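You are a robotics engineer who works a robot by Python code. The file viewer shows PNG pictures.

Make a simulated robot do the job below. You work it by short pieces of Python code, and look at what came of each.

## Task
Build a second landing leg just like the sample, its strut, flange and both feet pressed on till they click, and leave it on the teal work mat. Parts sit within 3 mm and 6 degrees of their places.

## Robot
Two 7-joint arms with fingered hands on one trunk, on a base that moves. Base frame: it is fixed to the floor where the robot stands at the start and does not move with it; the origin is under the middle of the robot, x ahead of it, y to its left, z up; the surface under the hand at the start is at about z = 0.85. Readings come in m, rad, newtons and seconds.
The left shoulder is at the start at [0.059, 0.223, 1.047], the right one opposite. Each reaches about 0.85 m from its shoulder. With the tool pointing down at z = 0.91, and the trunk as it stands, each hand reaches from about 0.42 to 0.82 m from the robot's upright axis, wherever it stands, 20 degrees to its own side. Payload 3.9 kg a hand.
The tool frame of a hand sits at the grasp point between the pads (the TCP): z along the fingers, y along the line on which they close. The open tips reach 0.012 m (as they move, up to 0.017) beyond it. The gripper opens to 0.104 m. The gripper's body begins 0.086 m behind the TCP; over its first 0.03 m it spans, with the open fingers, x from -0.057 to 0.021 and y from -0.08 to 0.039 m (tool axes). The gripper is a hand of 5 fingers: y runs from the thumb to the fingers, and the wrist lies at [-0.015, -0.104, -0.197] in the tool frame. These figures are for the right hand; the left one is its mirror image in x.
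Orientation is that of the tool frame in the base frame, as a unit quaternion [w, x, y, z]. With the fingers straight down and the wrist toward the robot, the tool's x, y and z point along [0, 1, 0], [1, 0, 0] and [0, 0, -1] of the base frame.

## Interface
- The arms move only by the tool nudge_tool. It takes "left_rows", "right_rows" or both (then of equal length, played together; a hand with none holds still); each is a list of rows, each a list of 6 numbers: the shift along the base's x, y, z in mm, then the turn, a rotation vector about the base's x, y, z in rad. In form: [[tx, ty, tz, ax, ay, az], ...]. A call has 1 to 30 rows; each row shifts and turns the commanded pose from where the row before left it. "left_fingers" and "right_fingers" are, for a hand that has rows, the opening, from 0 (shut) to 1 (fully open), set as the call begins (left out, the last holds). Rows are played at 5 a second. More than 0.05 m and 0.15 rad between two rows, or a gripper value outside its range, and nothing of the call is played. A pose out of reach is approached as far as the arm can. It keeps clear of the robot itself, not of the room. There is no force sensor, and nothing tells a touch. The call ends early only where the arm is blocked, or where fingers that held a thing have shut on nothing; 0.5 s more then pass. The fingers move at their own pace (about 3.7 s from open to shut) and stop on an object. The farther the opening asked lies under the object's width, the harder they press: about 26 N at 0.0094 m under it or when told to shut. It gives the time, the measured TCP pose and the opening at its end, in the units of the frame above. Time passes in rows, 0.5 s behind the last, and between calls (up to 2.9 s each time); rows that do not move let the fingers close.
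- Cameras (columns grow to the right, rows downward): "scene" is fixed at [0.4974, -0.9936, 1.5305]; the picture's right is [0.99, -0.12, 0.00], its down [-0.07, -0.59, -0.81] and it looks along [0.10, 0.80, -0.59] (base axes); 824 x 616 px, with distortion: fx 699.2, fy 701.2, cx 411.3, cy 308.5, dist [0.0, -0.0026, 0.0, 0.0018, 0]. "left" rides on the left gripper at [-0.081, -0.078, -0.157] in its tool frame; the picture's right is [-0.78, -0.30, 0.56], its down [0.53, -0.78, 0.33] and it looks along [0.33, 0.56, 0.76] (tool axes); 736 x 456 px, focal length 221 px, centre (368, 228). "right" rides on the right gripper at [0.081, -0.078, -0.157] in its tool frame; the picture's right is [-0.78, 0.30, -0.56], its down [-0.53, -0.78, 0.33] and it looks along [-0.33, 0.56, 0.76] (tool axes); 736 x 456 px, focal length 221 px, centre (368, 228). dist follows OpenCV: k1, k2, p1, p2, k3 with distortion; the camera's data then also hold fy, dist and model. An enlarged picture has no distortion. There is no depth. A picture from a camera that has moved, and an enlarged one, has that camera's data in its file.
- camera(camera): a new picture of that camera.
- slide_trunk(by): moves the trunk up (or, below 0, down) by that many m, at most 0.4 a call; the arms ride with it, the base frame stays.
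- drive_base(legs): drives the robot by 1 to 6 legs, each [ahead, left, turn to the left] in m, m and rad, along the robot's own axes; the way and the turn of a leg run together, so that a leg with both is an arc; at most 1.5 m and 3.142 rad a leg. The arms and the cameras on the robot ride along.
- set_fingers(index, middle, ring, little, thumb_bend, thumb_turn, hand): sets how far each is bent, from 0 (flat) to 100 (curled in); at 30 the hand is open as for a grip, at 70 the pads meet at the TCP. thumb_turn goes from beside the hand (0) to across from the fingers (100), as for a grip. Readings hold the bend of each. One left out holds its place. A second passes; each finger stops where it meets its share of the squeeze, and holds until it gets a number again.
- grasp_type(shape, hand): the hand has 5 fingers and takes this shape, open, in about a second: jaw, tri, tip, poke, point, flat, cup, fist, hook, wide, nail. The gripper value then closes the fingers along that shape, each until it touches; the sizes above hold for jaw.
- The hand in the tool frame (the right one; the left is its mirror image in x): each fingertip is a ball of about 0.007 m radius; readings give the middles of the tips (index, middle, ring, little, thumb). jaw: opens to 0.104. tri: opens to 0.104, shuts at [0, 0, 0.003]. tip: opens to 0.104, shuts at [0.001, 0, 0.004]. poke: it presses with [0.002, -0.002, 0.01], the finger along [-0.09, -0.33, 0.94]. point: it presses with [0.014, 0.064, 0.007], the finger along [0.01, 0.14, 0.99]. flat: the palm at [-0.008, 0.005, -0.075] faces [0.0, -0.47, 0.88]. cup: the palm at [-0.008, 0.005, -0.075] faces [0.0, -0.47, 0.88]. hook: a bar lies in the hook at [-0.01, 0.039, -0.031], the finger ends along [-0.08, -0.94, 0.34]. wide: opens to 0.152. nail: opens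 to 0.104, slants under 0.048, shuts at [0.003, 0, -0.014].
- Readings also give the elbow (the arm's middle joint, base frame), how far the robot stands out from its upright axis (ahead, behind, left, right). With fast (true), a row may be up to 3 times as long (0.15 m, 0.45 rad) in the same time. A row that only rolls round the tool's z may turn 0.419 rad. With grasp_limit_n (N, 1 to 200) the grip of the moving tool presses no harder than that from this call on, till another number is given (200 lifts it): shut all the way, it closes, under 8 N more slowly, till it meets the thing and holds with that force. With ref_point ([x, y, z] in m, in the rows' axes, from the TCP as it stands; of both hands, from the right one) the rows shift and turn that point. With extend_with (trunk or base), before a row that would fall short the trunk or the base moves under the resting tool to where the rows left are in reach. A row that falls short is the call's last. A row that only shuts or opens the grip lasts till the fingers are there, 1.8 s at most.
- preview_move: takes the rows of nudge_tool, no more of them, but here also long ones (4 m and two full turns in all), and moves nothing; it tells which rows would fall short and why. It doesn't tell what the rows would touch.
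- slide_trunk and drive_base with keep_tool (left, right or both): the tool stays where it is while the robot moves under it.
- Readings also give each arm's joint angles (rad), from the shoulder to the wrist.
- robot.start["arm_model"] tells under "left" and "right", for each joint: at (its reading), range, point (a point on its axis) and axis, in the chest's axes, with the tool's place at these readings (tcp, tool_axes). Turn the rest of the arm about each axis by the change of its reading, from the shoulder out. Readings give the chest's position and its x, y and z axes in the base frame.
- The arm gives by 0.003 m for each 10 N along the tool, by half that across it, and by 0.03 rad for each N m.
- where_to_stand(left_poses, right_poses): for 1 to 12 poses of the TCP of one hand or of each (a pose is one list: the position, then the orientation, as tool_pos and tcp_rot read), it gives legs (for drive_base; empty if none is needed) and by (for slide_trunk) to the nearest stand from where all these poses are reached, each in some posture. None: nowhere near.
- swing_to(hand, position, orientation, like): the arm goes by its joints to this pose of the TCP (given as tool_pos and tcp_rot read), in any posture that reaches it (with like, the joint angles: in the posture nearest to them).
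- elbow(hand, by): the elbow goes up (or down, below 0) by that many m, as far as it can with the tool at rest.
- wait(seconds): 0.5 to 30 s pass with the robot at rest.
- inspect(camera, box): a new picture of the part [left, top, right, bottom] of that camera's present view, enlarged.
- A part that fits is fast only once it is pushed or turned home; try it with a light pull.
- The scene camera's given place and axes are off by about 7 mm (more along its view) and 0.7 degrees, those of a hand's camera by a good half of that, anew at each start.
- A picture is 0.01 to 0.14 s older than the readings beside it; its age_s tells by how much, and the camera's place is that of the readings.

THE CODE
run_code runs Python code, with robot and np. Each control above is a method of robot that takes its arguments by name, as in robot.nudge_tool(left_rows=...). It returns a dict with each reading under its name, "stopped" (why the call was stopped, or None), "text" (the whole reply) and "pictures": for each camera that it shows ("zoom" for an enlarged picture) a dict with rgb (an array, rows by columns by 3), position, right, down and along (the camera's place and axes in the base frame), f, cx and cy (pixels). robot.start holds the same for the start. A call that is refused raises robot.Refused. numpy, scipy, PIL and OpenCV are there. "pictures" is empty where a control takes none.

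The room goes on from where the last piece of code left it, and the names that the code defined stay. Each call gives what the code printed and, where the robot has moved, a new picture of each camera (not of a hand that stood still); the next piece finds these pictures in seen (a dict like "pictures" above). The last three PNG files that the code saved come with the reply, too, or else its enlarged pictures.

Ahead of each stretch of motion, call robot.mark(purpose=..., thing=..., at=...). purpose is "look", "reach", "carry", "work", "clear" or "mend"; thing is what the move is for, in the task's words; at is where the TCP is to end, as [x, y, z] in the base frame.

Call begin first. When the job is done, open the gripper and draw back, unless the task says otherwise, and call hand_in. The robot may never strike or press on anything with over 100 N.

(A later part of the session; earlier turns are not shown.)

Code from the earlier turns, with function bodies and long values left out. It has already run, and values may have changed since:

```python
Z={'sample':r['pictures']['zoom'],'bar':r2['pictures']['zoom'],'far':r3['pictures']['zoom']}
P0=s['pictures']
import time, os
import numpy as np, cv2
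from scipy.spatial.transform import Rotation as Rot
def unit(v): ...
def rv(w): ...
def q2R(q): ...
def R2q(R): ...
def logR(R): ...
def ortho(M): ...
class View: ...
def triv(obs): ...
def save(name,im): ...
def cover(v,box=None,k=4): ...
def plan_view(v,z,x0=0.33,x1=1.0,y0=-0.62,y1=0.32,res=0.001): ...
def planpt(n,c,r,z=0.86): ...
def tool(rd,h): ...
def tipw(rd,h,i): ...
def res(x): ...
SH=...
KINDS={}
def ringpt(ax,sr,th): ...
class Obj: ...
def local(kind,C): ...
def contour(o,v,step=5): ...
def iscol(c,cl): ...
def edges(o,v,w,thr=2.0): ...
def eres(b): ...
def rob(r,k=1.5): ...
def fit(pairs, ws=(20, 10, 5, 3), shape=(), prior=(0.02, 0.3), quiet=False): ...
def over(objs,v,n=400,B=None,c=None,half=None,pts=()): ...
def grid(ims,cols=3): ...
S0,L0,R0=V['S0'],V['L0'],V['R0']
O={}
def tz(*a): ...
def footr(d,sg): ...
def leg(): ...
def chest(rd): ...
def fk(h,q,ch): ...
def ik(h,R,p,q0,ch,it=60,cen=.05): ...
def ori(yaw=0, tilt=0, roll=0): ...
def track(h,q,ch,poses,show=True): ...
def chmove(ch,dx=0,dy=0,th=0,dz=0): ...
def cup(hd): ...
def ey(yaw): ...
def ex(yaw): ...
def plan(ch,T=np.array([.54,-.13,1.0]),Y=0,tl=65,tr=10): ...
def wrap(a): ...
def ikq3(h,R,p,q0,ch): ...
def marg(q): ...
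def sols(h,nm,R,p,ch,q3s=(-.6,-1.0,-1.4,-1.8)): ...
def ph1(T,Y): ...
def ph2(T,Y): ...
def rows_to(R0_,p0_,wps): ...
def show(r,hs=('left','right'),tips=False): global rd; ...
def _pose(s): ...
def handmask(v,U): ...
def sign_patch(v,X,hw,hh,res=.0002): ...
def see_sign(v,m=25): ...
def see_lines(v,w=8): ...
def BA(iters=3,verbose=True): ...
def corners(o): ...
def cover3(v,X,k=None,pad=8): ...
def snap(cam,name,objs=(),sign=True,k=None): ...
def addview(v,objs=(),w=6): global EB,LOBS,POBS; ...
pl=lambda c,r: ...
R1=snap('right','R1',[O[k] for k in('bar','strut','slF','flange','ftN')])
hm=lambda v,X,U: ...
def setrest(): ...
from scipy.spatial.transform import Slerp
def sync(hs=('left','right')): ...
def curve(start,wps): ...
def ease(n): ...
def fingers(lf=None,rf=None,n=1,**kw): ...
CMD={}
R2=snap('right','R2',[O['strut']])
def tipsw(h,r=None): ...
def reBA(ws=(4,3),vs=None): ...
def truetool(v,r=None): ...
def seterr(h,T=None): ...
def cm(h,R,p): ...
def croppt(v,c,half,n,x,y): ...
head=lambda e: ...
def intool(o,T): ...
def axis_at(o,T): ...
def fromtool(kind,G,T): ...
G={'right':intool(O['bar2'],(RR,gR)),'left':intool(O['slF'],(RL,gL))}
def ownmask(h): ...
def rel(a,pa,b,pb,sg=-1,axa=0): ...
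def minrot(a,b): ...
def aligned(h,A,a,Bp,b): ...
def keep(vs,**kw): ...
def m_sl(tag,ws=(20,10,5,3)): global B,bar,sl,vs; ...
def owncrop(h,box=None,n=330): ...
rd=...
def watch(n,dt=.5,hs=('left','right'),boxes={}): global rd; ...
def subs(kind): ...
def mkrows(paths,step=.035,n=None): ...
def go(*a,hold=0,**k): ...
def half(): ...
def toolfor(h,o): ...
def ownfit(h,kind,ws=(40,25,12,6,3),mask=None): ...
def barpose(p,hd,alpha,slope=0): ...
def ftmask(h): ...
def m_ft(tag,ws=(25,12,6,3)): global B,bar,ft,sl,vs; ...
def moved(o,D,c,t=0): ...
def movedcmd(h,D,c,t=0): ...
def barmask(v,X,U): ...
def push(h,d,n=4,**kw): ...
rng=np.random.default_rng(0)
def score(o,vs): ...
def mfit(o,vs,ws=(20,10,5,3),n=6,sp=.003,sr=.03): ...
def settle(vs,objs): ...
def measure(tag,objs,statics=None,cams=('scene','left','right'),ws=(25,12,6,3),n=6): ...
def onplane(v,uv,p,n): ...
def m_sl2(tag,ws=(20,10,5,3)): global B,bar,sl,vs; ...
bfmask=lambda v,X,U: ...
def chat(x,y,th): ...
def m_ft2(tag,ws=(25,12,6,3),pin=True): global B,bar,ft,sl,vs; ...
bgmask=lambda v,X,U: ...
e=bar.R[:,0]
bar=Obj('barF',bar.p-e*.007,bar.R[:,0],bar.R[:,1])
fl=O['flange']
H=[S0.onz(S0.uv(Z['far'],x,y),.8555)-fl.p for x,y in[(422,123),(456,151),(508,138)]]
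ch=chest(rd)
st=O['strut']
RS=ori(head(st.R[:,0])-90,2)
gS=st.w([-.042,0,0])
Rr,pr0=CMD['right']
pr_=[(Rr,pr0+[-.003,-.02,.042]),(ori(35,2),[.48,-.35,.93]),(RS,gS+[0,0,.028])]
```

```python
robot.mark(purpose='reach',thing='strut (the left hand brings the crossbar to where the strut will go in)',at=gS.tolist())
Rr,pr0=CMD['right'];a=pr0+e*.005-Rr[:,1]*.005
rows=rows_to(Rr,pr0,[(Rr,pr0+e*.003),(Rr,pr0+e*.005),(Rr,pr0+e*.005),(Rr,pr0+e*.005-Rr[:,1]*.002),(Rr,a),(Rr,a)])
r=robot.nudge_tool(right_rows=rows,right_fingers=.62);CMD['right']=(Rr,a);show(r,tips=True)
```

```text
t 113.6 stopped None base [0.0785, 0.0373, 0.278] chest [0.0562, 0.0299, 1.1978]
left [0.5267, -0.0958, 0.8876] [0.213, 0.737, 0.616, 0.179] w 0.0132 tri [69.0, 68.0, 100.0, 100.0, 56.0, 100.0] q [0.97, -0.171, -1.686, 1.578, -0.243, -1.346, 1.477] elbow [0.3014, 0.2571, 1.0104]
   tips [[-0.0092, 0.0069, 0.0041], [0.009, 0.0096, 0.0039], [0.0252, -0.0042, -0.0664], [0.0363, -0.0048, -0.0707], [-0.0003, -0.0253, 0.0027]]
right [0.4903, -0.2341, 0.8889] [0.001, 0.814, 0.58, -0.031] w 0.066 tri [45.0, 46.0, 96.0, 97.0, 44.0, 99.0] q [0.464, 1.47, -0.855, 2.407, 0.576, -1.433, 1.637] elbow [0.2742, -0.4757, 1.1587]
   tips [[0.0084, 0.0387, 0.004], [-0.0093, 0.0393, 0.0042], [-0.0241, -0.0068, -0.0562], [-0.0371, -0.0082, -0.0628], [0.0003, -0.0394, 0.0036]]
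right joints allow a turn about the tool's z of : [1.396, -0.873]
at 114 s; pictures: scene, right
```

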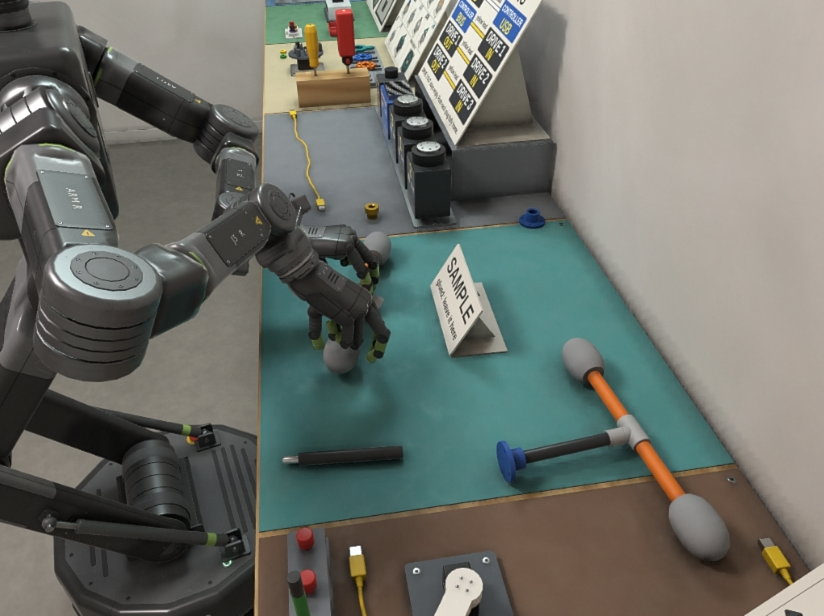

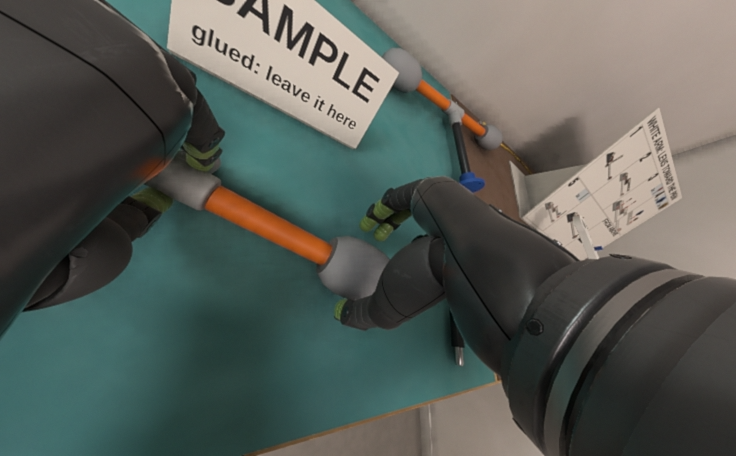

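```python
G['left']=(G['left'][0],np.array([-.002,-.009,.0048]))
bt=barpose([.465,.038,.884],80,26,0);tL=toolfor('left',bt);Rl,pl0=CMD['left'];Rr,pr0=CMD['right']
pr_=[(Rr,pr0-e*.04+[0,0,.03]),(ori(35,2),[.475,-.355,.925]),(RS,gS+[0,0,.028])]
r=go(left=[(Rl,pl0+e*.018+[0,0,.008]),tL],right=pr_,rf=.28,step=.04,tips=True)
O['strut'].mask=lambda v,X,U:(X[:,0]<-.05) if v is R0 else (X[:,0]>-.075) if v in(R1,R2) else (X[:,0]>-.03) if getattr(v,'name','')=='R34' else np.ones(len(X),bool)
vs,B=measure('34',{},dict(right=['strut']),cams=('right',));print(axis_at(O['strut'],truetool(vs[0])),O['strut'],[(len(b['E']),np.median(np.abs(eres(b))).round(2)) for b in B])
save('o.png',over(O['strut'],vs[0],400))
```

```text
t 118.1 stopped None base [0.0785, 0.0373, 0.278] chest [0.0559, 0.0301, 1.1981]
left [0.4714, 0.0366, 0.8906] [0.211, 0.713, 0.636, 0.207] w 0.0128 tri [69.0, 68.0, 100.0, 100.0, 55.0, 100.0] q [0.88, 0.22, -1.679, 2.037, -0.405, -1.482, 1.421] elbow [0.251, 0.3736, 0.9843]
   tips [[-0.0092, 0.0069, 0.0041], [0.0076, 0.0081, 0.005], [0.0252, -0.0042, -0.0664], [0.0363, -0.0048, -0.0707], [-0.001, -0.0262, 0.003]]
right [0.4617, -0.4084, 0.8888] [-0.002, 0.026, 1.0, 0.017] w 0.0278 tri [59.0, 59.0, 95.0, 96.0, 59.0, 100.0] q [-0.215, 1.983, -0.773, 1.524, -0.033, 1.025, 0.822] elbow [0.2777, -0.453, 1.3101]
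   tips [[0.008, 0.0223, 0.0041], [-0.009, 0.0218, 0.0042], [-0.0245, -0.0063, -0.0555], [-0.0358, -0.0086, -0.0621], [-0.0009, -0.0223, 0.0025]]
left joints allow a turn about the tool's z of : [2.443, -1.047]
right joints allow a turn about the tool's z of : [3.84, -6.283]
    left meas-cmd mm [ 1.5 -2.6 -2.5] deg [-0.04  0.12  0.01]
    right meas-cmd mm [ 0.2 -0.8 -0.6] deg [-0.05  0.28 -0.14]
right d [-0.1  0.3 -0.1 -1.2  0.1  1.1] sign 3
('axis crosses x=0 at', array([ 0. ,  0.4, 31.7]), 's', np.float64(-42.3), 'dir', array([ 1.    , -0.004 ,  0.0039])) strut p=[ 0.4194 -0.4054  0.857 ] ex=[-0.9988  0.0495  0.0011] (head 177.16 el 0.06) ey=[-0.0493 -0.9952  0.0846] [(30, np.float64(0.67))]
at 118 s; pictures: scene, right, left, o.png
```

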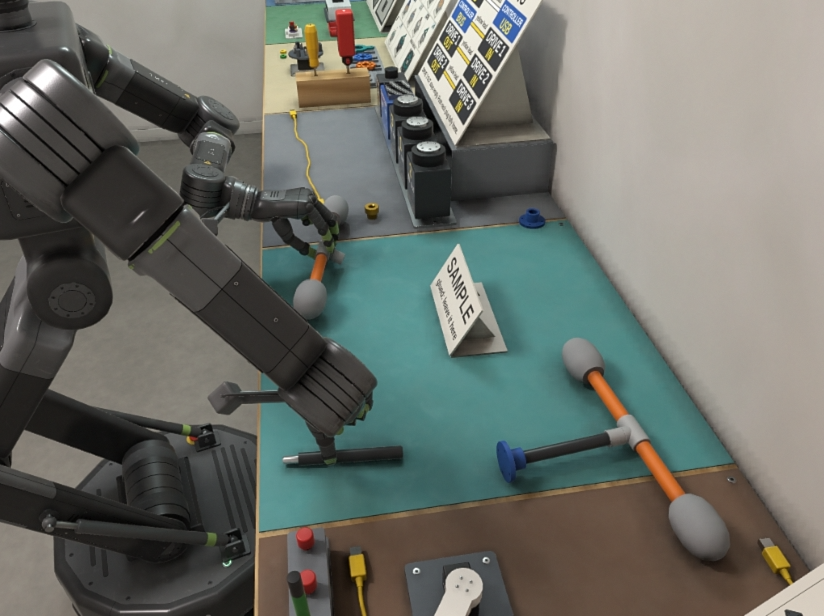

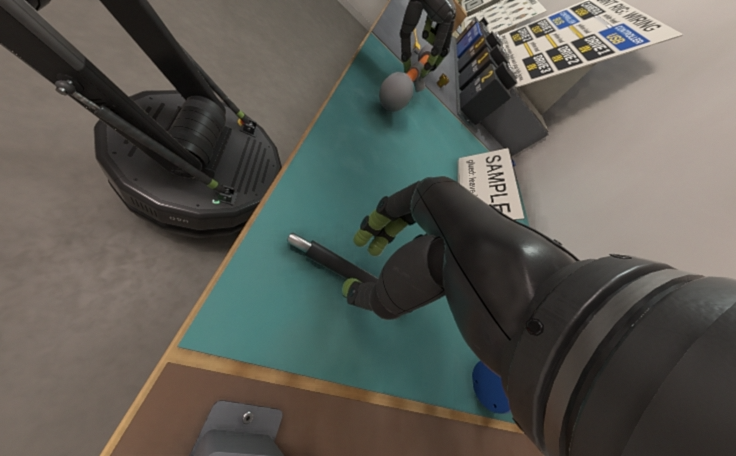

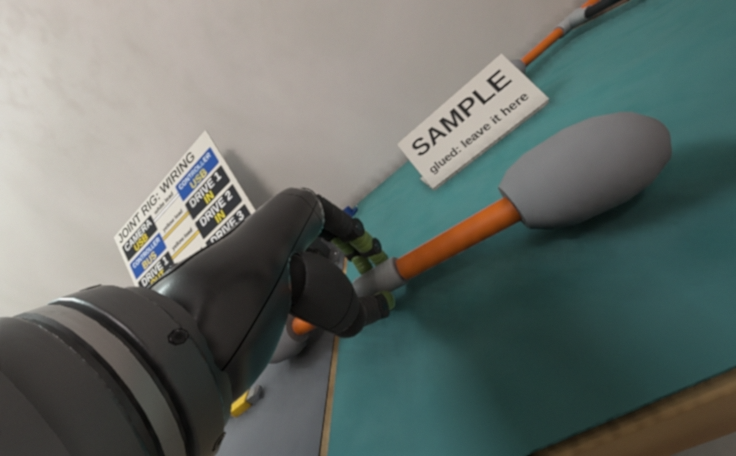

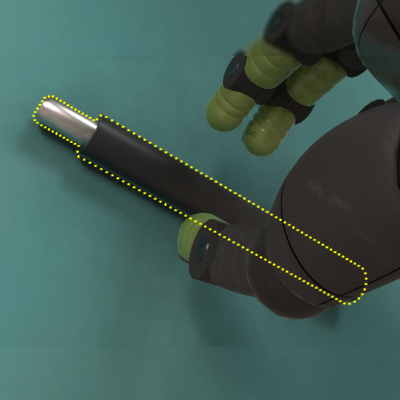

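```python
robot.mark(purpose='reach',thing='strut',at=gS.tolist())
r=push('right',[0,.0005,-.0277],n=4)
r=fingers(rf=0,n=1,grasp_limit_n=12)
SH.update(Rst=.008,rp=.005,Lst=.130,Lp=.020)
G['right']=intool(O['strut'],tool(rd,'right'))
im=ownfit('right','strut',(15,8,3),lambda v,X,U:X[:,0]>-.028);save('o.png',im)
def boxd(P,lo,hi): return np.linalg.norm(np.maximum(0,np.maximum(np.array(lo)-P,P-np.array(hi))),axis=-1)
OBS={'sign':([.655,-.236,.8],[.71,-.054,.934]),'signfoot':([.637,-.236,.8],[.727,-.054,.885]),'rig':([.635,.165,.8],[.72,.6,.995]),'stand':([.74,.28,.8],[.95,.6,1.3]),'wall':([.935,-1,0],[2,1,2]),'table':([.36,-1,.8],[1,1,.85]),'Lhand':([.25,0,.85],[.52,.11,1.0]),'bar':([.41,-.14,.85],[.5,.2,.91])}
def clear(h,poses,extra=()):
    q=np.array(rd[h+'_joint angles']);ch=chest(rd);m={k:(9,0) for k in OBS}
    hp=np.array([(x,y,z,.012) for x in(-.046,.012) for y,z in[(.03,-.02),(.03,-.07),(-.056,-.05),(-.056,-.12)]]+[(.081,-.078,-.157,.03),(-.015,-.104,-.197,.055),(-.015,-.065,-.145,.035)]+list(extra))
    for i,(R,p) in enumerate(poses):
        q,e_,P=ik(h,R,p,q,ch)
        X=np.vstack([hp[:,:3]@R.T+p,[P[3]*(1-t)+P[5]*t for t in(0,.25,.5,.75)]]);rad=np.r_[hp[:,3],.07,.045,.045,.045]
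        for k,b in OBS.items():
            d=(boxd(X,*b)-rad).min()
            if d<m[k][0]: m[k]=(round(float(d),3),i)
    print(m,'q end',q.round(2))
RC=cup(48);Rr,pr0=CMD['right'];pC=np.array([fl.p[0],fl.p[1],.874+.014+.088])-RC[:,2]*.004
sl_=Slerp([0,1],Rot.from_matrix([Rr,RC]))
pr_=[(Rr,pr0+[.003,.003,.035]),(sl_(.45).as_matrix(),[.58,-.31,1.01]),(sl_(.85).as_matrix(),[.73,-.12,1.07]),(RC,pC+[-.018,-.025,.06]),(RC,pC)]
P=mkrows(dict(right=pr_),.04)['right'];clear('right',P,[(-.088,0,0,.01)])
go(right=pr_,dry=True,step=.04);
```

```text
t 119.3 stopped None base [0.0785, 0.0373, 0.278] chest [0.056, 0.0295, 1.1984]
right [0.4619, -0.4082, 0.8637] [0.001, 0.025, 1.0, 0.017] w 0.0282 tri [59.0, 59.0, 95.0, 96.0, 59.0, 100.0] q [-0.265, 1.911, -0.717, 1.489, -0.08, 0.997, 0.826] elbow [0.28, -0.4578, 1.2883]
   tips [[0.008, 0.0223, 0.0041], [-0.009, 0.0218, 0.0042], [-0.0245, -0.0063, -0.0555], [-0.0358, -0.0086, -0.0621], [-0.0009, -0.0223, 0.0025]]
right joints allow a turn about the tool's z of : [1.222, -4.014]
    right meas-cmd mm [ 0.4 -1.1  2. ] deg [-0.05 -0.06 -0.03]
t 121.0 stopped None base [0.0785, 0.0373, 0.278] chest [0.0558, 0.029, 1.1984]
right [0.4619, -0.411, 0.8636] [-0.001, 0.025, 1.0, 0.014] w 0.0042 tri [69.0, 70.0, 98.0, 99.0, 69.0, 100.0] q [-0.265, 1.916, -0.719, 1.491, -0.08, 0.995, 0.826] elbow [0.2797, -0.4603, 1.2872]
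   tips [[0.0083, 0.0078, 0.0028], [-0.009, 0.0081, 0.0041], [-0.0243, -0.0072, -0.0594], [-0.0365, -0.0071, -0.066], [-0.0002, -0.0178, 0.0046]]
right joints allow a turn about the tool's z of : [1.222, -4.014]
right ('axis crosses x=0 at', array([0. , 3.5, 3.8]), 's', np.float64(-41.7), 'dir', array([0.9989, 0.0088, 0.0454])) [(26, 0.41)] strut p=[ 0.4205 -0.4049  0.8581] ex=[-0.9973  0.0599 -0.0424] (head 176.56 el -2.43) ey=[-0.0634 -0.9942  0.0863]
{'sign': (0.039, 14), 'signfoot': (0.075, 26), 'rig': (0.058, 26), 'stand': (0.139, 26), 'wall': (0.053, 26), 'table': (0.01, 20), 'Lhand': (-0.054, 26), 'bar': (0.001, 21)} q end [ 0.84 -0.32  0.47  0.79 -0.54  0.06  1.56]
27 rows every row is in reach
right fingertips at the last pose, as now bent (base frame): [[0.869, 0.125, 0.984], [0.869, 0.125, 0.966], [0.815, 0.087, 0.95], [0.811, 0.083, 0.939], [0.85, 0.142, 0.975]]
at 121 s; pictures: scene, right, o.png
```

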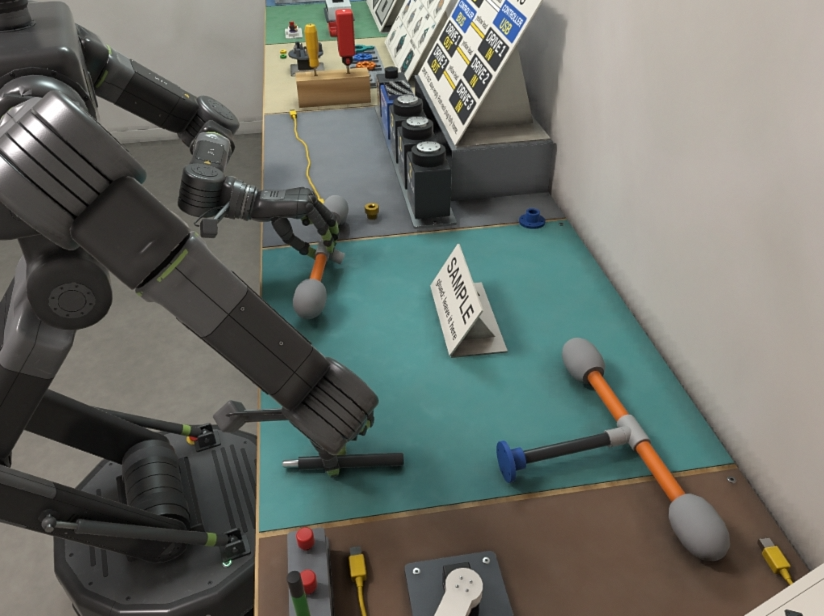

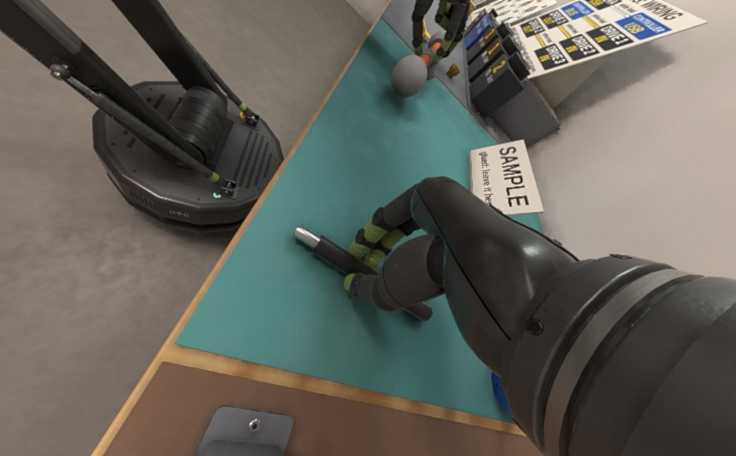

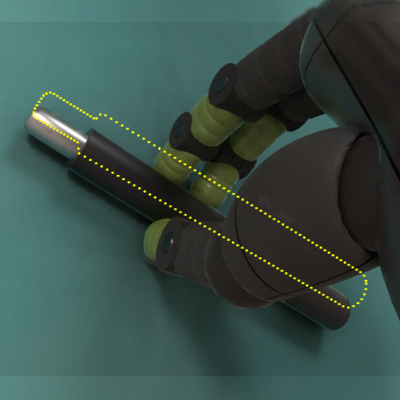

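```python
def stmask(v,X,U):
    if v.cam=='right': return (X[:,0]>-.022)|(X[:,0]<-.105)
    return (X[:,0]>-.028)|(X[:,0]<-.06)
_iscol=iscol
def iscol(c,cl):
    if cl=='dark': return (c.max(1)<125)&(c.max(1)-c.min(1)<36)
    return _iscol(c,cl)
st=Obj('strut',O['strut'].p+[0,-.008,0],O['strut'].R[:,0]);st.mask=stmask
vs,B=measure('35',dict(st=st),cams=('scene','right'));keep(vs,right=st);print(axis_at(st,truetool(vs[1])))
save('o.png',grid([over(st,v,450,B=B) for v in vs],2))
```

```text
right d [-0.   0.2 -0.1 -0.3 -0.  -0. ] sign 5
strut p=[ 0.4196 -0.4114  0.8563] ex=[-0.9962  0.0874 -0.0037] (head 174.98 el -0.21) ey=[-0.0842 -0.9692 -0.2316] [('scene', 232, 0.16), ('right', 147, 0.2)]
('axis crosses x=0 at', array([ 0. , -4.1,  7. ]), 's', np.float64(-42.3), 'dir', array([0.9993, 0.0373, 0.0074]))
at 121 s; pictures: o.png
```

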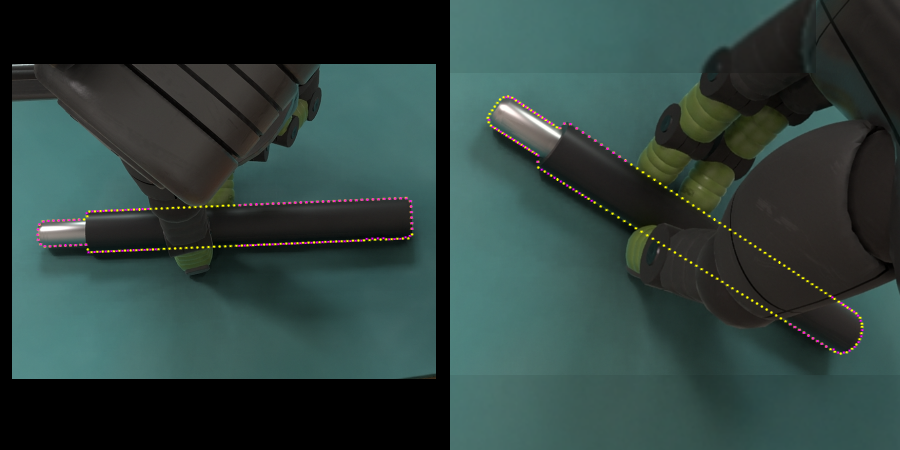

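```python
def cup_for(end,hd=48):
    R=cup(hd);R=minrot(R@G['right'][0][:,0],np.array([0,0,1.]))@R
    return R,np.array(end)+[0,0,.130]-R@G['right'][1]
RC,pC=cup_for([fl.p[0],fl.p[1],.886])
robot.mark(purpose='carry',thing='strut to the flange',at=pC.tolist())
Rr,pr0=CMD['right'];sl_=Slerp([0,1],Rot.from_matrix([Rr,RC]))
r=go(right=[(Rr,pr0+[.002,.002,.035]),(sl_(.5).as_matrix(),[.58,-.32,1.01]),(sl_(.88).as_matrix(),[.74,-.14,1.07])],step=.04,tips=True)
```

```text
t 126.3 stopped None base [0.0785, 0.0373, 0.278] chest [0.0564, 0.031, 1.1974]
right [0.7402, -0.1409, 1.0693] [-0.259, 0.603, 0.436, 0.616] w 0.0035 tri [68.0, 69.0, 100.0, 100.0, 68.0, 100.0] q [0.234, 0.611, 0.11, 1.77, 0.871, -0.396, 1.103] elbow [0.282, -0.3318, 0.9386]
   tips [[0.0088, 0.0084, 0.0037], [-0.0082, 0.0084, 0.0058], [-0.0251, -0.0035, -0.0646], [-0.0373, -0.006, -0.0699], [-0.0001, -0.0167, 0.0046]]
right joints allow a turn about the tool's z of : [2.793, -5.76]
    right meas-cmd mm [ 0.2 -0.9 -0.7] deg [ 0.01  0.03 -0.11]
at 126 s; pictures: scene, right
```

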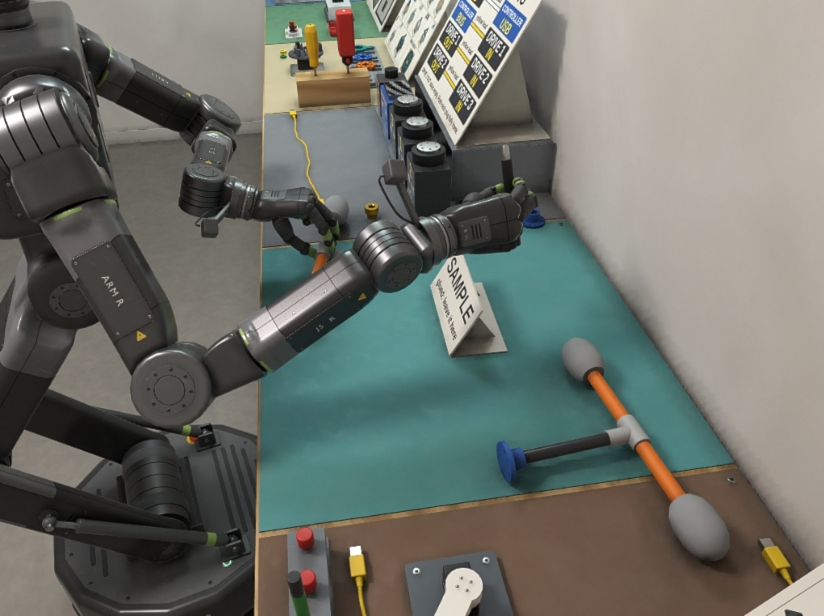

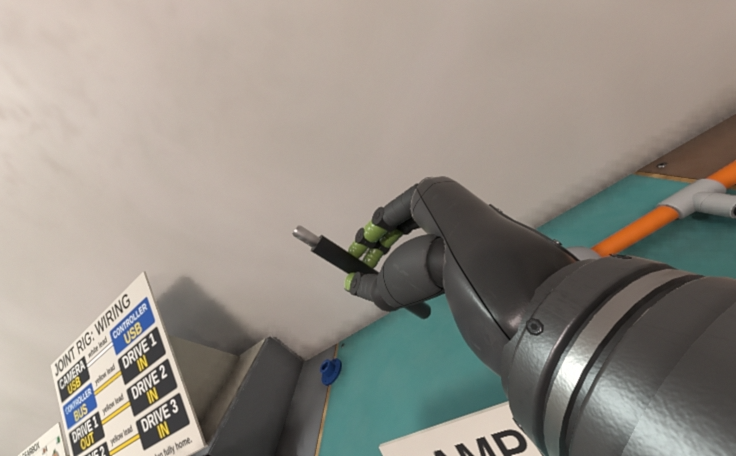

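```python
st=fromtool('strut',G['right'],tool(rd,'right'));st.mask=lambda v,X,U:stmask(v,X,U) if v.cam=='right' else (X[:,0]>-.028) if v.cam=='scene' else stmask(v,X,U)
vs,B=measure('36',dict(st=st),dict(right=['flange']),cams=('scene','right'));keep(vs,right=st);print(axis_at(st,truetool(vs[1])),O['flange'])
ch=chest(rd);fl=O['flange']
def tab(R,p,q3s=(.1,-.2,-.5,-.8,-1.1,-1.4)):
    for q3 in q3s:
        r_=ikq3('right',R,np.array(p),[.8,.3,q3,1,0,0,0],ch)
        if r_: print('  ',r_[1][0].round(2),r_[0][0][4:].round(2),'elbow',r_[0][1][3].round(3))
print('now');tab(*CMD['right'])
for hd_ in(48,58):
    print('high',hd_);tab(*cup_for([fl.p[0]-.015,fl.p[1]-.02,.95],hd_),(-.2,-.5,-.8,-1.1))
    print('end',hd_);tab(*cup_for([fl.p[0],fl.p[1],.85],hd_),(-.2,-.5,-.8,-1.1))
save('o.png',grid([over(st,v,400) for v in vs],2))
```

```text
right d [ 0.1 -0.3  0.2  1.2  0.4 -0. ] sign 0
strut p=[ 0.7338 -0.1254  1.1082] ex=[-0.1251  0.1882  0.9741] (head 123.62 el 76.94) ey=[-0.9266  0.3288 -0.1826] [('scene', 88, 1.23), ('right', 164, 0.26)]
('axis crosses x=0 at', array([ 0. , -5.7,  6.1]), 's', np.float64(-41.7), 'dir', array([ 0.9997,  0.0224, -0.0091])) flange p=[0.8633 0.1316 0.8492] ex=[0.0064 0.008  0.9999] (head 51.06 el 89.41) ey=[ 0.9999 -0.016  -0.0063]
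now
   [ 0.25  0.61  0.1   1.76  0.88 -0.39  1.1 ] [-2.27  0.39 -2.04] elbow [ 0.28  -0.334  0.941]
   [ 0.27  0.92 -0.2   1.76  0.14 -0.21  2.13] [-3.01  0.21 -1.01] elbow [ 0.289 -0.403  1.006]
   [ 0.4   1.12 -0.5   1.76 -0.62 -0.27  3.08] [ 2.52  0.27 -0.07] elbow [ 0.302 -0.431  1.061]
   [ 0.6   1.22 -0.8   1.76 -0.84 -0.36 -2.87] [2.31 0.36 0.27] elbow [ 0.313 -0.441  1.098]
   [ 0.83  1.27 -1.1   1.76 -0.91 -0.43 -2.71] [2.23 0.43 0.43] elbow [ 0.322 -0.444  1.124]
   [ 1.07  1.29 -1.4   1.76 -0.95 -0.5  -2.6 ] [2.2  0.5  0.54] elbow [ 0.33  -0.444  1.145]
high 48
   [ 0.74 -0.   -0.2   1.13 -0.7  -0.38  2.34] [ 2.45  0.38 -0.8 ] elbow [ 0.373 -0.105  0.962]
   [ 0.8   0.16 -0.5   1.13 -0.72 -0.5   2.68] [ 2.42  0.5  -0.46] elbow [ 0.396 -0.149  0.977]
   [ 0.9   0.3  -0.8   1.13 -0.67 -0.62  2.94] [ 2.47  0.62 -0.2 ] elbow [ 0.419 -0.182  1.005]
   [ 1.03  0.39 -1.1   1.13 -0.6  -0.72 -3.13] [2.55 0.72 0.01] elbow [ 0.44  -0.202  1.039]
end 48
   [ 0.83 -0.06 -0.2   0.63 -1.97 -0.29 -2.65] [1.17 0.29 0.5 ] elbow [ 0.386 -0.08   0.984]
   [ 0.86  0.02 -0.5   0.63 -1.61 -0.39 -2.71] [1.53 0.39 0.43] elbow [ 0.398 -0.101  0.99 ]
   [ 0.91  0.1  -0.8   0.63 -1.34 -0.49 -2.69] [1.8  0.49 0.45] elbow [ 0.411 -0.117  1.002]
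   [ 0.99  0.15 -1.1   0.63 -1.11 -0.58 -2.62] [2.04 0.58 0.52] elbow [ 0.425 -0.128  1.018]
high 58
   [ 0.76  0.08 -0.2   1.1  -0.04 -0.25  1.78] [ 3.1   0.25 -1.36] elbow [ 0.384 -0.128  0.968]
   [ 0.82  0.23 -0.5   1.1  -0.41 -0.29  2.45] [ 2.73  0.29 -0.69] elbow [ 0.403 -0.17   0.984]
   [ 0.92  0.36 -0.8   1.1  -0.59 -0.38  2.91] [ 2.56  0.38 -0.23] elbow [ 0.423 -0.201  1.012]
   [ 1.04  0.44 -1.1   1.1  -0.63 -0.47 -3.06] [2.51 0.47 0.09] elbow [ 0.441 -0.22   1.046]
end 58
   [ 0.85 -0.   -0.2   0.59 -2.86 -0.17 -1.73] [0.28 0.17 1.41] elbow [ 0.398 -0.098  0.991]
   [ 0.88  0.08 -0.5   0.59 -2.18 -0.22 -2.12] [0.96 0.22 1.02] elbow [ 0.408 -0.117  0.997]
   [ 0.94  0.15 -0.8   0.59 -1.76 -0.31 -2.25] [1.39 0.31 0.89] elbow [ 0.419 -0.132  1.008]
   [ 1.    0.2  -1.1   0.59 -1.46 -0.4  -2.26] [1.68 0.4  0.88] elbow [ 0.43  -0.141  1.024]
at 126 s; pictures: o.png
```

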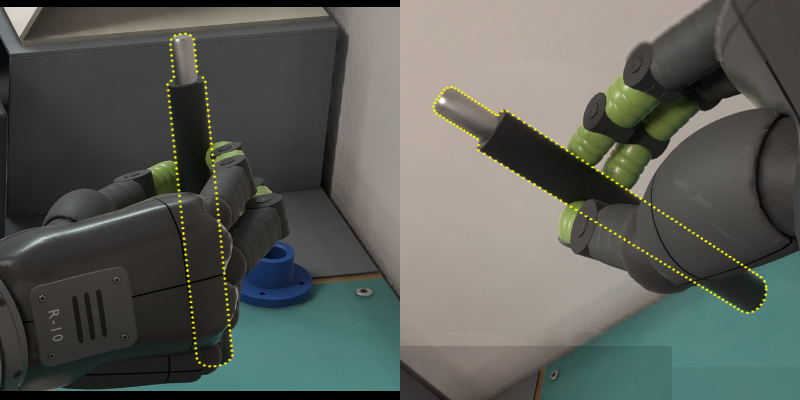

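```python
RH,pH=cup_for([fl.p[0]-.008,fl.p[1]-.01,.945],50)
q1=ikq3('right',RH,pH,[.8,.3,-1.25,1,0,0,0],ch)[0][0];q0=np.array(rd['right_joint angles']);print(q1,pH)
hp=np.array([(x,y,z,.012) for x in(-.046,.012) for y,z in[(.03,-.02),(.03,-.07),(-.056,-.05),(-.056,-.12)]]+[(.081,-.078,-.157,.03),(-.015,-.104,-.197,.055),(-.015,-.065,-.145,.035),(-.088,0,0,.01)])
def clearq(qs):
    m={k:9 for k in OBS}
    for q in qs:
        R,p,P,_=fk('right',q,ch)
        X=np.vstack([hp[:,:3]@R.T+p,[P[3]*(1-t)+P[5]*t for t in(0,.25,.5,.75)]]);rad=np.r_[hp[:,3],.07,.045,.045,.045]
        for k,b in OBS.items(): m[k]=round(min(m[k],float((boxd(X,*b)-rad).min())),3)
    return m
m=clearq([q0+(q1-q0)*t for t in np.linspace(0,1,21)]);print(m,[fk('right',q0+(q1-q0)*t,ch)[1].round(3) for t in(.25,.5,.75)])
if min(m.values())>.02:
    r=robot.swing_to(hand='right',position=pH.tolist(),orientation=R2q(RH),like=[float(a) for a in q1]);show(r,['right'],True);CMD['right']=(RH,pH)
```

```text
[ 1.1145  0.38   -1.25    1.0568  2.5517  0.6873  0.1541] [0.8557 0.1133 1.0334]
{'sign': 0.032, 'signfoot': 0.076, 'rig': 0.054, 'stand': 0.141, 'wall': 0.057, 'table': 0.034, 'Lhand': 0.038, 'bar': 0.045} [array([ 0.751, -0.023,  1.09 ]), array([0.774, 0.06 , 1.094]), array([0.81 , 0.111, 1.07 ])]
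Traceback (most recent call last):
  File "code80", line 14, in <module>
    r=robot.swing_to(hand='right',position=pH.tolist(),orientation=R2q(RH),like=[float(a) for a in q1]);show(r,['right'],True);CMD['right']=(RH,pH)
Refused: it found no way there; nothing moved
at 126 s; pictures: scene
```

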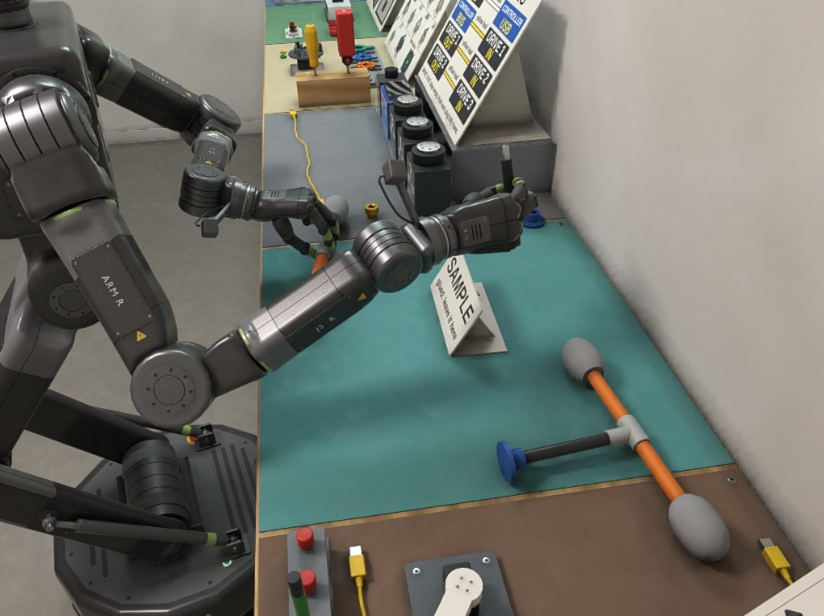

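```python
done=False
for pt in([.83,.085,.985],[.80,.02,1.0],[.77,-.06,1.0]):
    RH,pH=cup_for(pt,52)
    q1=ikq3('right',RH,pH,[.8,.3,-1.15,1,0,0,0],ch)[0][0]
    m=clearq([q0+(q1-q0)*t for t in np.linspace(0,1,21)]);print(q1.round(2),marg(q1),m)
    if min(m.values())>.02 and marg(q1)>.03:
        try:
            r=robot.swing_to(hand='right',position=pH.tolist(),orientation=R2q(RH),like=[float(a) for a in q1]);show(r,['right'],True);CMD['right']=(RH,pH);done=True;break
        except robot.Refused as ex_: print('refused',ex_)
```

```text
[ 1.07  0.55 -1.15  1.34  2.7   0.71 -0.05] 0.16095120708649047 {'sign': 0.055, 'signfoot': 0.093, 'rig': 0.094, 'stand': 0.182, 'wall': 0.08, 'table': 0.04, 'Lhand': 0.065, 'bar': 0.076}
refused it found no way there; nothing moved
[ 1.04  0.78 -1.15  1.59  2.77  0.74 -0.04] 0.09174900627188265 {'sign': 0.055, 'signfoot': 0.093, 'rig': 0.146, 'stand': 0.225, 'wall': 0.11, 'table': 0.046, 'Lhand': 0.078, 'bar': 0.108}
refused it found no way there; nothing moved
[ 0.98  1.04 -1.15  1.76  2.74  0.69  0.08] 0.12459889828221193 {'sign': 0.055, 'signfoot': 0.093, 'rig': 0.178, 'stand': 0.262, 'wall': 0.14, 'table': 0.05, 'Lhand': 0.122, 'bar': 0.122}
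refused it found no way there; nothing moved
at 126 s; pictures: scene
```

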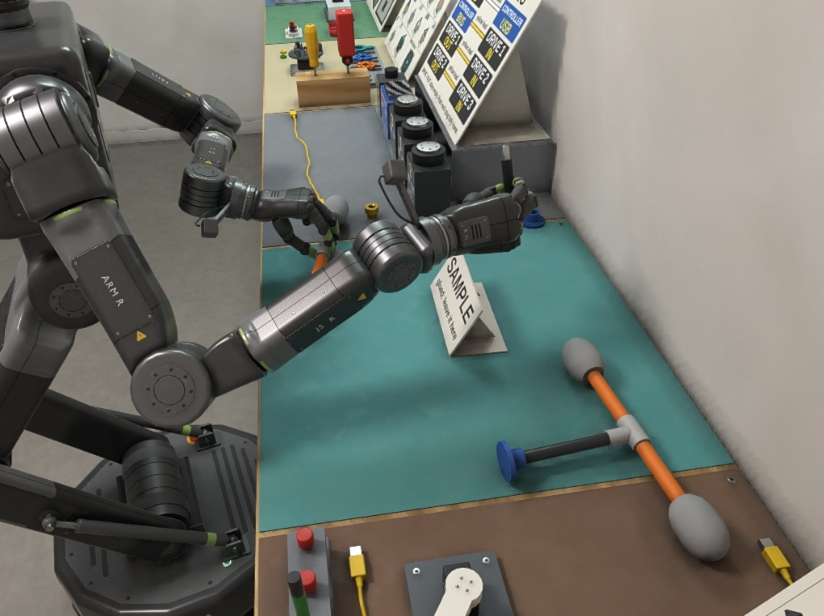

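```python
def simq(q,poses,cen=.02):
    qs=[]
    for R,p in poses: q,e_,_=ik('right',R,p,q,ch,cen=cen);qs.append(q)
    return qs
cv,_=curve((Rr,pr0),[(Rr,pr0+[.002,.002,.035]),(sl_(.5).as_matrix(),[.58,-.32,1.01]),(sl_(.88).as_matrix(),[.74,-.14,1.07])])
for cen in(0,.02): print(simq(np.array([-0.265,1.916,-0.719,1.491,-0.08,0.995,0.826]),[cv(t) for t in np.linspace(0,1,40)],cen)[-1].round(2))
print(q0)
for h1,h2 in[(50,48),(62,52),(70,54)]:
    wp=[cup_for([fl.p[0]-.02,fl.p[1]-.01,.965],h1),cup_for([fl.p[0],fl.p[1],.92],(h1+h2)/2),cup_for([fl.p[0],fl.p[1],.884],h2),cup_for([fl.p[0],fl.p[1],.85],h2)]
    P=mkrows(dict(right=wp),.025)['right'];qs=simq(q0,P,0);print(h1,h2,qs[-1].round(2),fk('right',qs[-1],ch)[2][3],clearq(qs))
    go(right=wp,dry=True,step=.03)
```

```text
[ 0.25  0.61  0.11  1.76  0.88 -0.4   1.09]
[ 0.56  1.2  -0.74  1.76  2.33  0.34  0.23]
[ 0.234  0.611  0.11   1.77   0.871 -0.396  1.103]
50 48 [ 0.84 -0.25  0.4   0.63 -0.16  0.19  1.24] [ 0.3705 -0.035   0.9926] {'sign': 0.045, 'signfoot': 0.052, 'rig': 0.063, 'stand': 0.144, 'wall': 0.05, 'table': -0.01, 'Lhand': -0.05, 'bar': 0.001}
15 rows right hand would fall short: row 14, 15 (row 14: joint 7 at its end (1 is at the shoulder); short by 0.022 m and 0.0 rad; another posture of the arm reaches the last pose; with extend_with the robot looks for a place from which the rows are in reach)
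right fingertips at the last pose, as now bent (base frame): [[0.872, 0.12, 0.947], [0.873, 0.12, 0.93], [0.817, 0.076, 0.913], [0.812, 0.073, 0.901], [0.853, 0.136, 0.938]]
62 52 [ 0.83 -0.13  0.1   0.63  0.24  0.16  1.15] [ 0.3804 -0.0657  0.9852] {'sign': 0.031, 'signfoot': 0.039, 'rig': 0.071, 'stand': 0.148, 'wall': 0.044, 'table': -0.01, 'Lhand': -0.033, 'bar': -0.008}
15 rows every row is in reach
right fingertips at the last pose, as now bent (base frame): [[0.872, 0.121, 0.947], [0.873, 0.121, 0.93], [0.821, 0.073, 0.913], [0.816, 0.07, 0.901], [0.853, 0.136, 0.937]]
70 54 [ 0.83 -0.05 -0.1   0.62  0.55  0.17  1.04] [ 0.3884 -0.0846  0.9853] {'sign': 0.022, 'signfoot': 0.032, 'rig': 0.073, 'stand': 0.148, 'wall': 0.04, 'table': -0.01, 'Lhand': -0.021, 'bar': -0.008}
15 rows every row is in reach
right fingertips at the last pose, as now bent (base frame): [[0.873, 0.121, 0.947], [0.874, 0.121, 0.93], [0.823, 0.071, 0.913], [0.819, 0.068, 0.901], [0.853, 0.135, 0.937]]
at 126 s; pictures: scene
```

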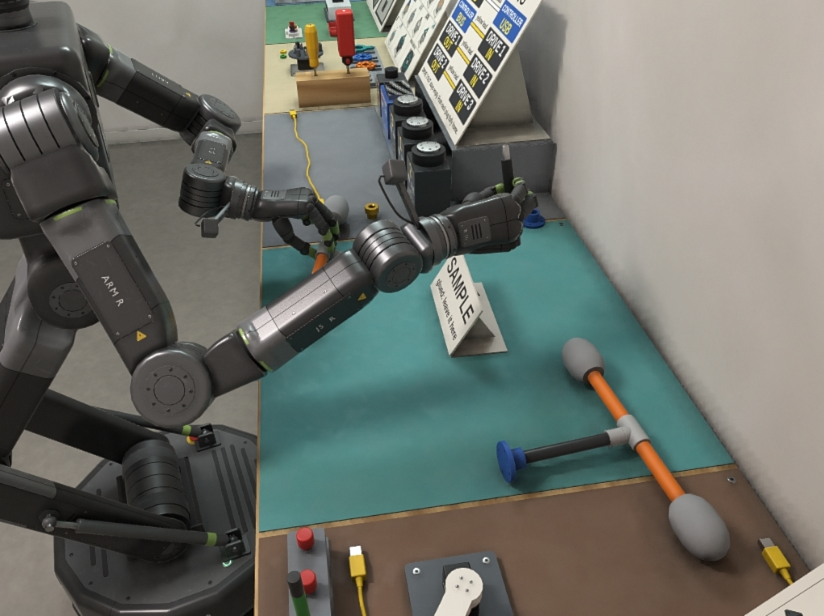

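```python
def leftspheres():
    R,p=tool(rd,'left');b=fromtool('bar',G['left'],(R,p))
    S_=[np.r_[p+R@np.array(a[:3]),a[3]] for a in[(-.081,-.078,-.157,.03),(.015,-.104,-.197,.055),(.015,-.065,-.145,.036),(.005,-.025,-.105,.03),(0,.005,-.075,.025),(0,.02,-.03,.025),(-.04,-.095,-.18,.02)]]
    return np.array(S_+[np.r_[b.w([s_,0,0]),r_] for s_,r_ in[(-.155,.025),(-.13,.025),(-.09,.01),(-.05,.01)]])
LS=leftspheres();OBS.pop('Lhand',0);OBS.pop('bar',0);hp=hp[:-1]
def clearq(qs):
    m={k:9 for k in list(OBS)+['L']}
    for q in qs:
        R,p,P,_=fk('right',q,ch)
        X=np.vstack([hp[:,:3]@R.T+p,[P[3]*(1-t)+P[5]*t for t in(0,.25,.5,.75)],[P[3]*.7+P[1]*.3]]);rad=np.r_[hp[:,3],.062,.042,.042,.042,.05]
        for k,b in OBS.items(): m[k]=round(min(m[k],float((boxd(X,*b)-rad).min())),3)
        m['L']=round(min(m['L'],float((np.linalg.norm(X[:,None]-LS[None,:,:3],axis=2)-rad[:,None]-LS[None,:,3]).min())),3)
    return m
def way(x):
    R1_,p1=cup_for([.80+x[3]*.02,.03+x[4]*.03,.985+x[5]*.015],58);R1_=R1_@rv(x[:3]*.3)
    R2_,p2=cup_for([fl.p[0]-.005,fl.p[1]-.005,.935],54);R2_=R2_@rv(x[6:9]*.12)
    return [(R1_,p1),(R2_,p2),cup_for([fl.p[0],fl.p[1],.884],52)]
def ev(x):
    wp=way(x);cv,L=curve(CMD['right'],wp+[cup_for([fl.p[0],fl.p[1],.85],52)])
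    qs=simq(q0,[cv(t) for t in np.linspace(0,1,26)[1:]],0);m=clearq(qs[::2]+qs[-1:]);dq=np.abs(np.diff(qs,axis=0)).max()
    return min(m['L'],.045)+min(m['sign'],.03)-.25*L-.02*max(0,dq-.5)-.2*max(0,.15-min(marg(q) for q in qs)),m,qs[-1].round(2),round(L,3),round(dq,2)
t=time.time();mu=np.zeros(9);sd=np.ones(9)*.8
for it in range(5):
    Xs=np.clip(mu+sd*rng.normal(size=(30,9)),-1.6,1.6);Rs_=[ev(x) for x in Xs];o_=np.argsort([-r_[0] for r_ in Rs_]);mu=Xs[o_[:6]].mean(0);sd=Xs[o_[:6]].std(0)+.1;print(Xs[o_[0]].round(2),Rs_[o_[0]],time.time()-t)
xb=Xs[o_[0]]
go(right=way(xb)+[cup_for([fl.p[0],fl.p[1],.846],52)],dry=True,step=.03);
```

```text
[ 1.6   0.37 -0.83 -0.22 -1.24 -0.3   0.41  0.47 -0.83] (np.float64(-0.07826945565705375), {'sign': 0.015, 'signfoot': 0.039, 'rig': 0.071, 'stand': 0.149, 'wall': 0.044, 'table': 0.018, 'L': 0.005}, array([ 0.85,  0.03, -0.43,  0.63,  1.32,  0.29,  0.58]), np.float64(0.393), np.float64(0.4)) 2.4426190853118896
[-0.2   0.08 -0.71 -0.24 -0.46 -0.47  0.76  0.07  0.63] (np.float64(-0.0874710631832799), {'sign': 0.031, 'signfoot': 0.039, 'rig': 0.071, 'stand': 0.149, 'wall': 0.047, 'table': 0.014, 'L': -0.023}, array([ 0.82, -0.12,  0.08,  0.63,  0.29,  0.16,  1.12]), np.float64(0.378), np.float64(0.09)) 4.721076011657715
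[ 0.25 -0.13  0.32 -0.35  0.52 -1.23  0.37  0.42  0.15] (np.float64(-0.08898803684022374), {'sign': 0.031, 'signfoot': 0.039, 'rig': 0.071, 'stand': 0.149, 'wall': 0.047, 'table': 0.015, 'L': -0.024}, array([ 0.83, -0.14,  0.13,  0.63,  0.13,  0.16,  1.22]), np.float64(0.38), np.float64(0.1)) 7.3906590938568115
[ 0.86 -0.13 -0.58 -0.39 -0.69 -0.92  1.07 -0.31 -0.4 ] (np.float64(-0.08613236950315725), {'sign': 0.031, 'signfoot': 0.039, 'rig': 0.071, 'stand': 0.149, 'wall': 0.045, 'table': 0.018, 'L': -0.022}, array([ 0.82, -0.11,  0.05,  0.63,  0.38,  0.17,  1.06]), np.float64(0.377), np.float64(0.15)) 9.722594976425171
[ 0.86  0.03 -0.75 -0.2  -0.49 -1.23 -0.01  0.16  0.68] (np.float64(-0.02267104128737353), {'sign': 0.027, 'signfoot': 0.039, 'rig': 0.071, 'stand': 0.149, 'wall': 0.047, 'table': 0.018, 'L': 0.058}, array([ 1.02,  0.19, -1.2 ,  0.63,  2.01,  0.53,  0.64]), np.float64(0.379), np.float64(0.48)) 12.175928354263306
15 rows right hand would fall short: row 13, 14, 15 (row 13: the arm would meet the other arm; short by 0.005 m and 0.0 rad; another posture of the arm reaches the last pose; with extend_with the robot looks for a place from which the rows are in reach)
right fingertips at the last pose, as now bent (base frame): [[0.872, 0.121, 0.943], [0.873, 0.121, 0.926], [0.821, 0.073, 0.909], [0.817, 0.07, 0.897], [0.853, 0.136, 0.933]]
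at 126 s; pictures: scene
```

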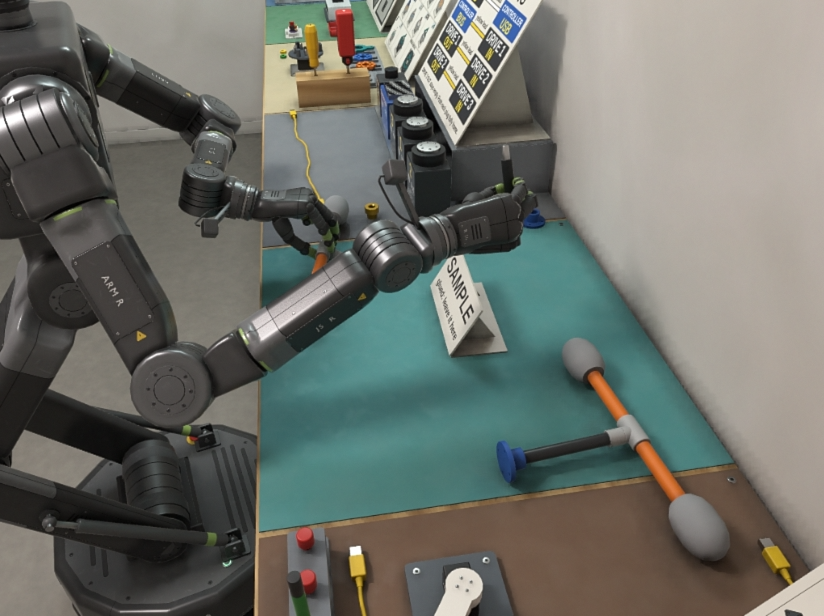

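```python
def leftspheres(T_):
    R,p=T_;b=fromtool('bar',G['left'],(R,p))
    S_=[np.r_[p+R@np.array(a[:3]),a[3]] for a in[(-.081,-.078,-.157,.03),(.015,-.104,-.197,.055),(.015,-.065,-.145,.036),(.005,-.025,-.105,.03),(0,.005,-.075,.025),(0,.02,-.03,.025),(-.04,-.095,-.18,.02)]]
    return np.array(S_+[np.r_[b.w([s_,0,0]),r_] for s_,r_ in[(-.155,.025),(-.13,.025),(-.09,.01),(-.05,.01)]])
KINDS['skid']=lambda:leg()[:6]
def skmask(v,X,U):
    if v.cam=='left': return X[:,0]<.004
    return (X[:,0]<-.015)|(X[:,1]>.02)&(np.abs(X[:,0])<.02)|(X[:,0]>.13)
bar=fromtool('skid',G['left'],tool(rd,'left'));bar.mask=skmask
vs,B=measure('37',dict(bar=bar),cams=('scene','left'));keep(vs,left=bar);print(G['left']);seterr('left',truetool(vs[1]))
for Tt,hh in[([.455,.13,.8795],74),([.45,.15,.8795],72),([.45,.25,.90],80)]:
    bt=barpose(Tt,hh,24,0);tL=toolfor('left',bt);LS=leftspheres(tL)
    wp=[cup_for([fl.p[0]-.02,fl.p[1]-.01,.965],62),cup_for([fl.p[0],fl.p[1],.92],58),cup_for([fl.p[0],fl.p[1],.884],54),cup_for([fl.p[0],fl.p[1],.848],54)]
    P=mkrows(dict(right=wp),.025)['right'];qs=simq(q0,P,0);print(Tt,bt.w([.141,0,0]),qs[-1].round(2),clearq(qs))
    go(left=[cm('left',*tL)],right=wp,dry=True,step=.03)
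save('o.png',plan_view(L0,.853,.35,.75,.1,.55))
```

```text
left d [-0.   0.4 -0.6 -0.1  0.4  0.5] sign 6
skid p=[0.4656 0.0371 0.8819] ex=[ 0.1755  0.9844 -0.0108] (head 79.89 el -0.62) ey=[ 0.8791 -0.1616 -0.4484] [('scene', 171, 0.32), ('left', 339, 1.02)]
(array([[ 0.997 , -0.0775, -0.0022],
       [ 0.0358,  0.4851, -0.8737],
       [ 0.0688,  0.871 ,  0.4864]]), array([-0.0019, -0.008 ,  0.0057]))
err left [-0.7 -0.9 -1.9] [-0.07  0.2  -0.11]
[0.455, 0.13, 0.8795] [0.4939 0.2655 0.8795] [ 0.83 -0.08 -0.03  0.61  0.33  0.17  1.19] {'sign': 0.024, 'signfoot': 0.032, 'rig': 0.073, 'stand': 0.152, 'wall': 0.043, 'table': 0.015, 'L': 0.031}
15 rows every row is in reach
left fingertips at the last pose, as now bent (base frame): [[0.466, 0.12, 0.891], [0.471, 0.136, 0.891], [0.422, 0.162, 0.94], [0.421, 0.174, 0.943], [0.441, 0.134, 0.872]]
right fingertips at the last pose, as now bent (base frame): [[0.873, 0.121, 0.945], [0.874, 0.121, 0.928], [0.823, 0.071, 0.911], [0.819, 0.068, 0.899], [0.853, 0.135, 0.935]]
[0.45, 0.15, 0.8795] [0.4936 0.2841 0.8795] [ 0.83 -0.08 -0.03  0.61  0.33  0.17  1.19] {'sign': 0.024, 'signfoot': 0.032, 'rig': 0.073, 'stand': 0.152, 'wall': 0.043, 'table': 0.015, 'L': 0.04}
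15 rows every row is in reach
left fingertips at the last pose, as now bent (base frame): [[0.46, 0.14, 0.891], [0.465, 0.156, 0.891], [0.417, 0.184, 0.94], [0.417, 0.196, 0.943], [0.436, 0.155, 0.872]]
right fingertips at the last pose, as now bent (base frame): [[0.873, 0.121, 0.945], [0.874, 0.121, 0.928], [0.823, 0.071, 0.911], [0.819, 0.068, 0.899], [0.853, 0.135, 0.935]]
[0.45, 0.25, 0.9] [0.4745 0.3889 0.9   ] [ 0.83 -0.08 -0.03  0.61  0.33  0.17  1.19] {'sign': 0.024, 'signfoot': 0.032, 'rig': 0.073, 'stand': 0.152, 'wall': 0.043, 'table': 0.015, 'L': 0.097}
15 rows every row is in reach
left fingertips at the last pose, as now bent (base frame): [[0.461, 0.241, 0.912], [0.465, 0.258, 0.912], [0.413, 0.279, 0.961], [0.411, 0.291, 0.964], [0.435, 0.252, 0.893]]
right fingertips at the last pose, as now bent (base frame): [[0.873, 0.121, 0.945], [0.874, 0.121, 0.928], [0.823, 0.071, 0.911], [0.819, 0.068, 0.899], [0.853, 0.135, 0.935]]
at 126 s; pictures: scene, o.png
```

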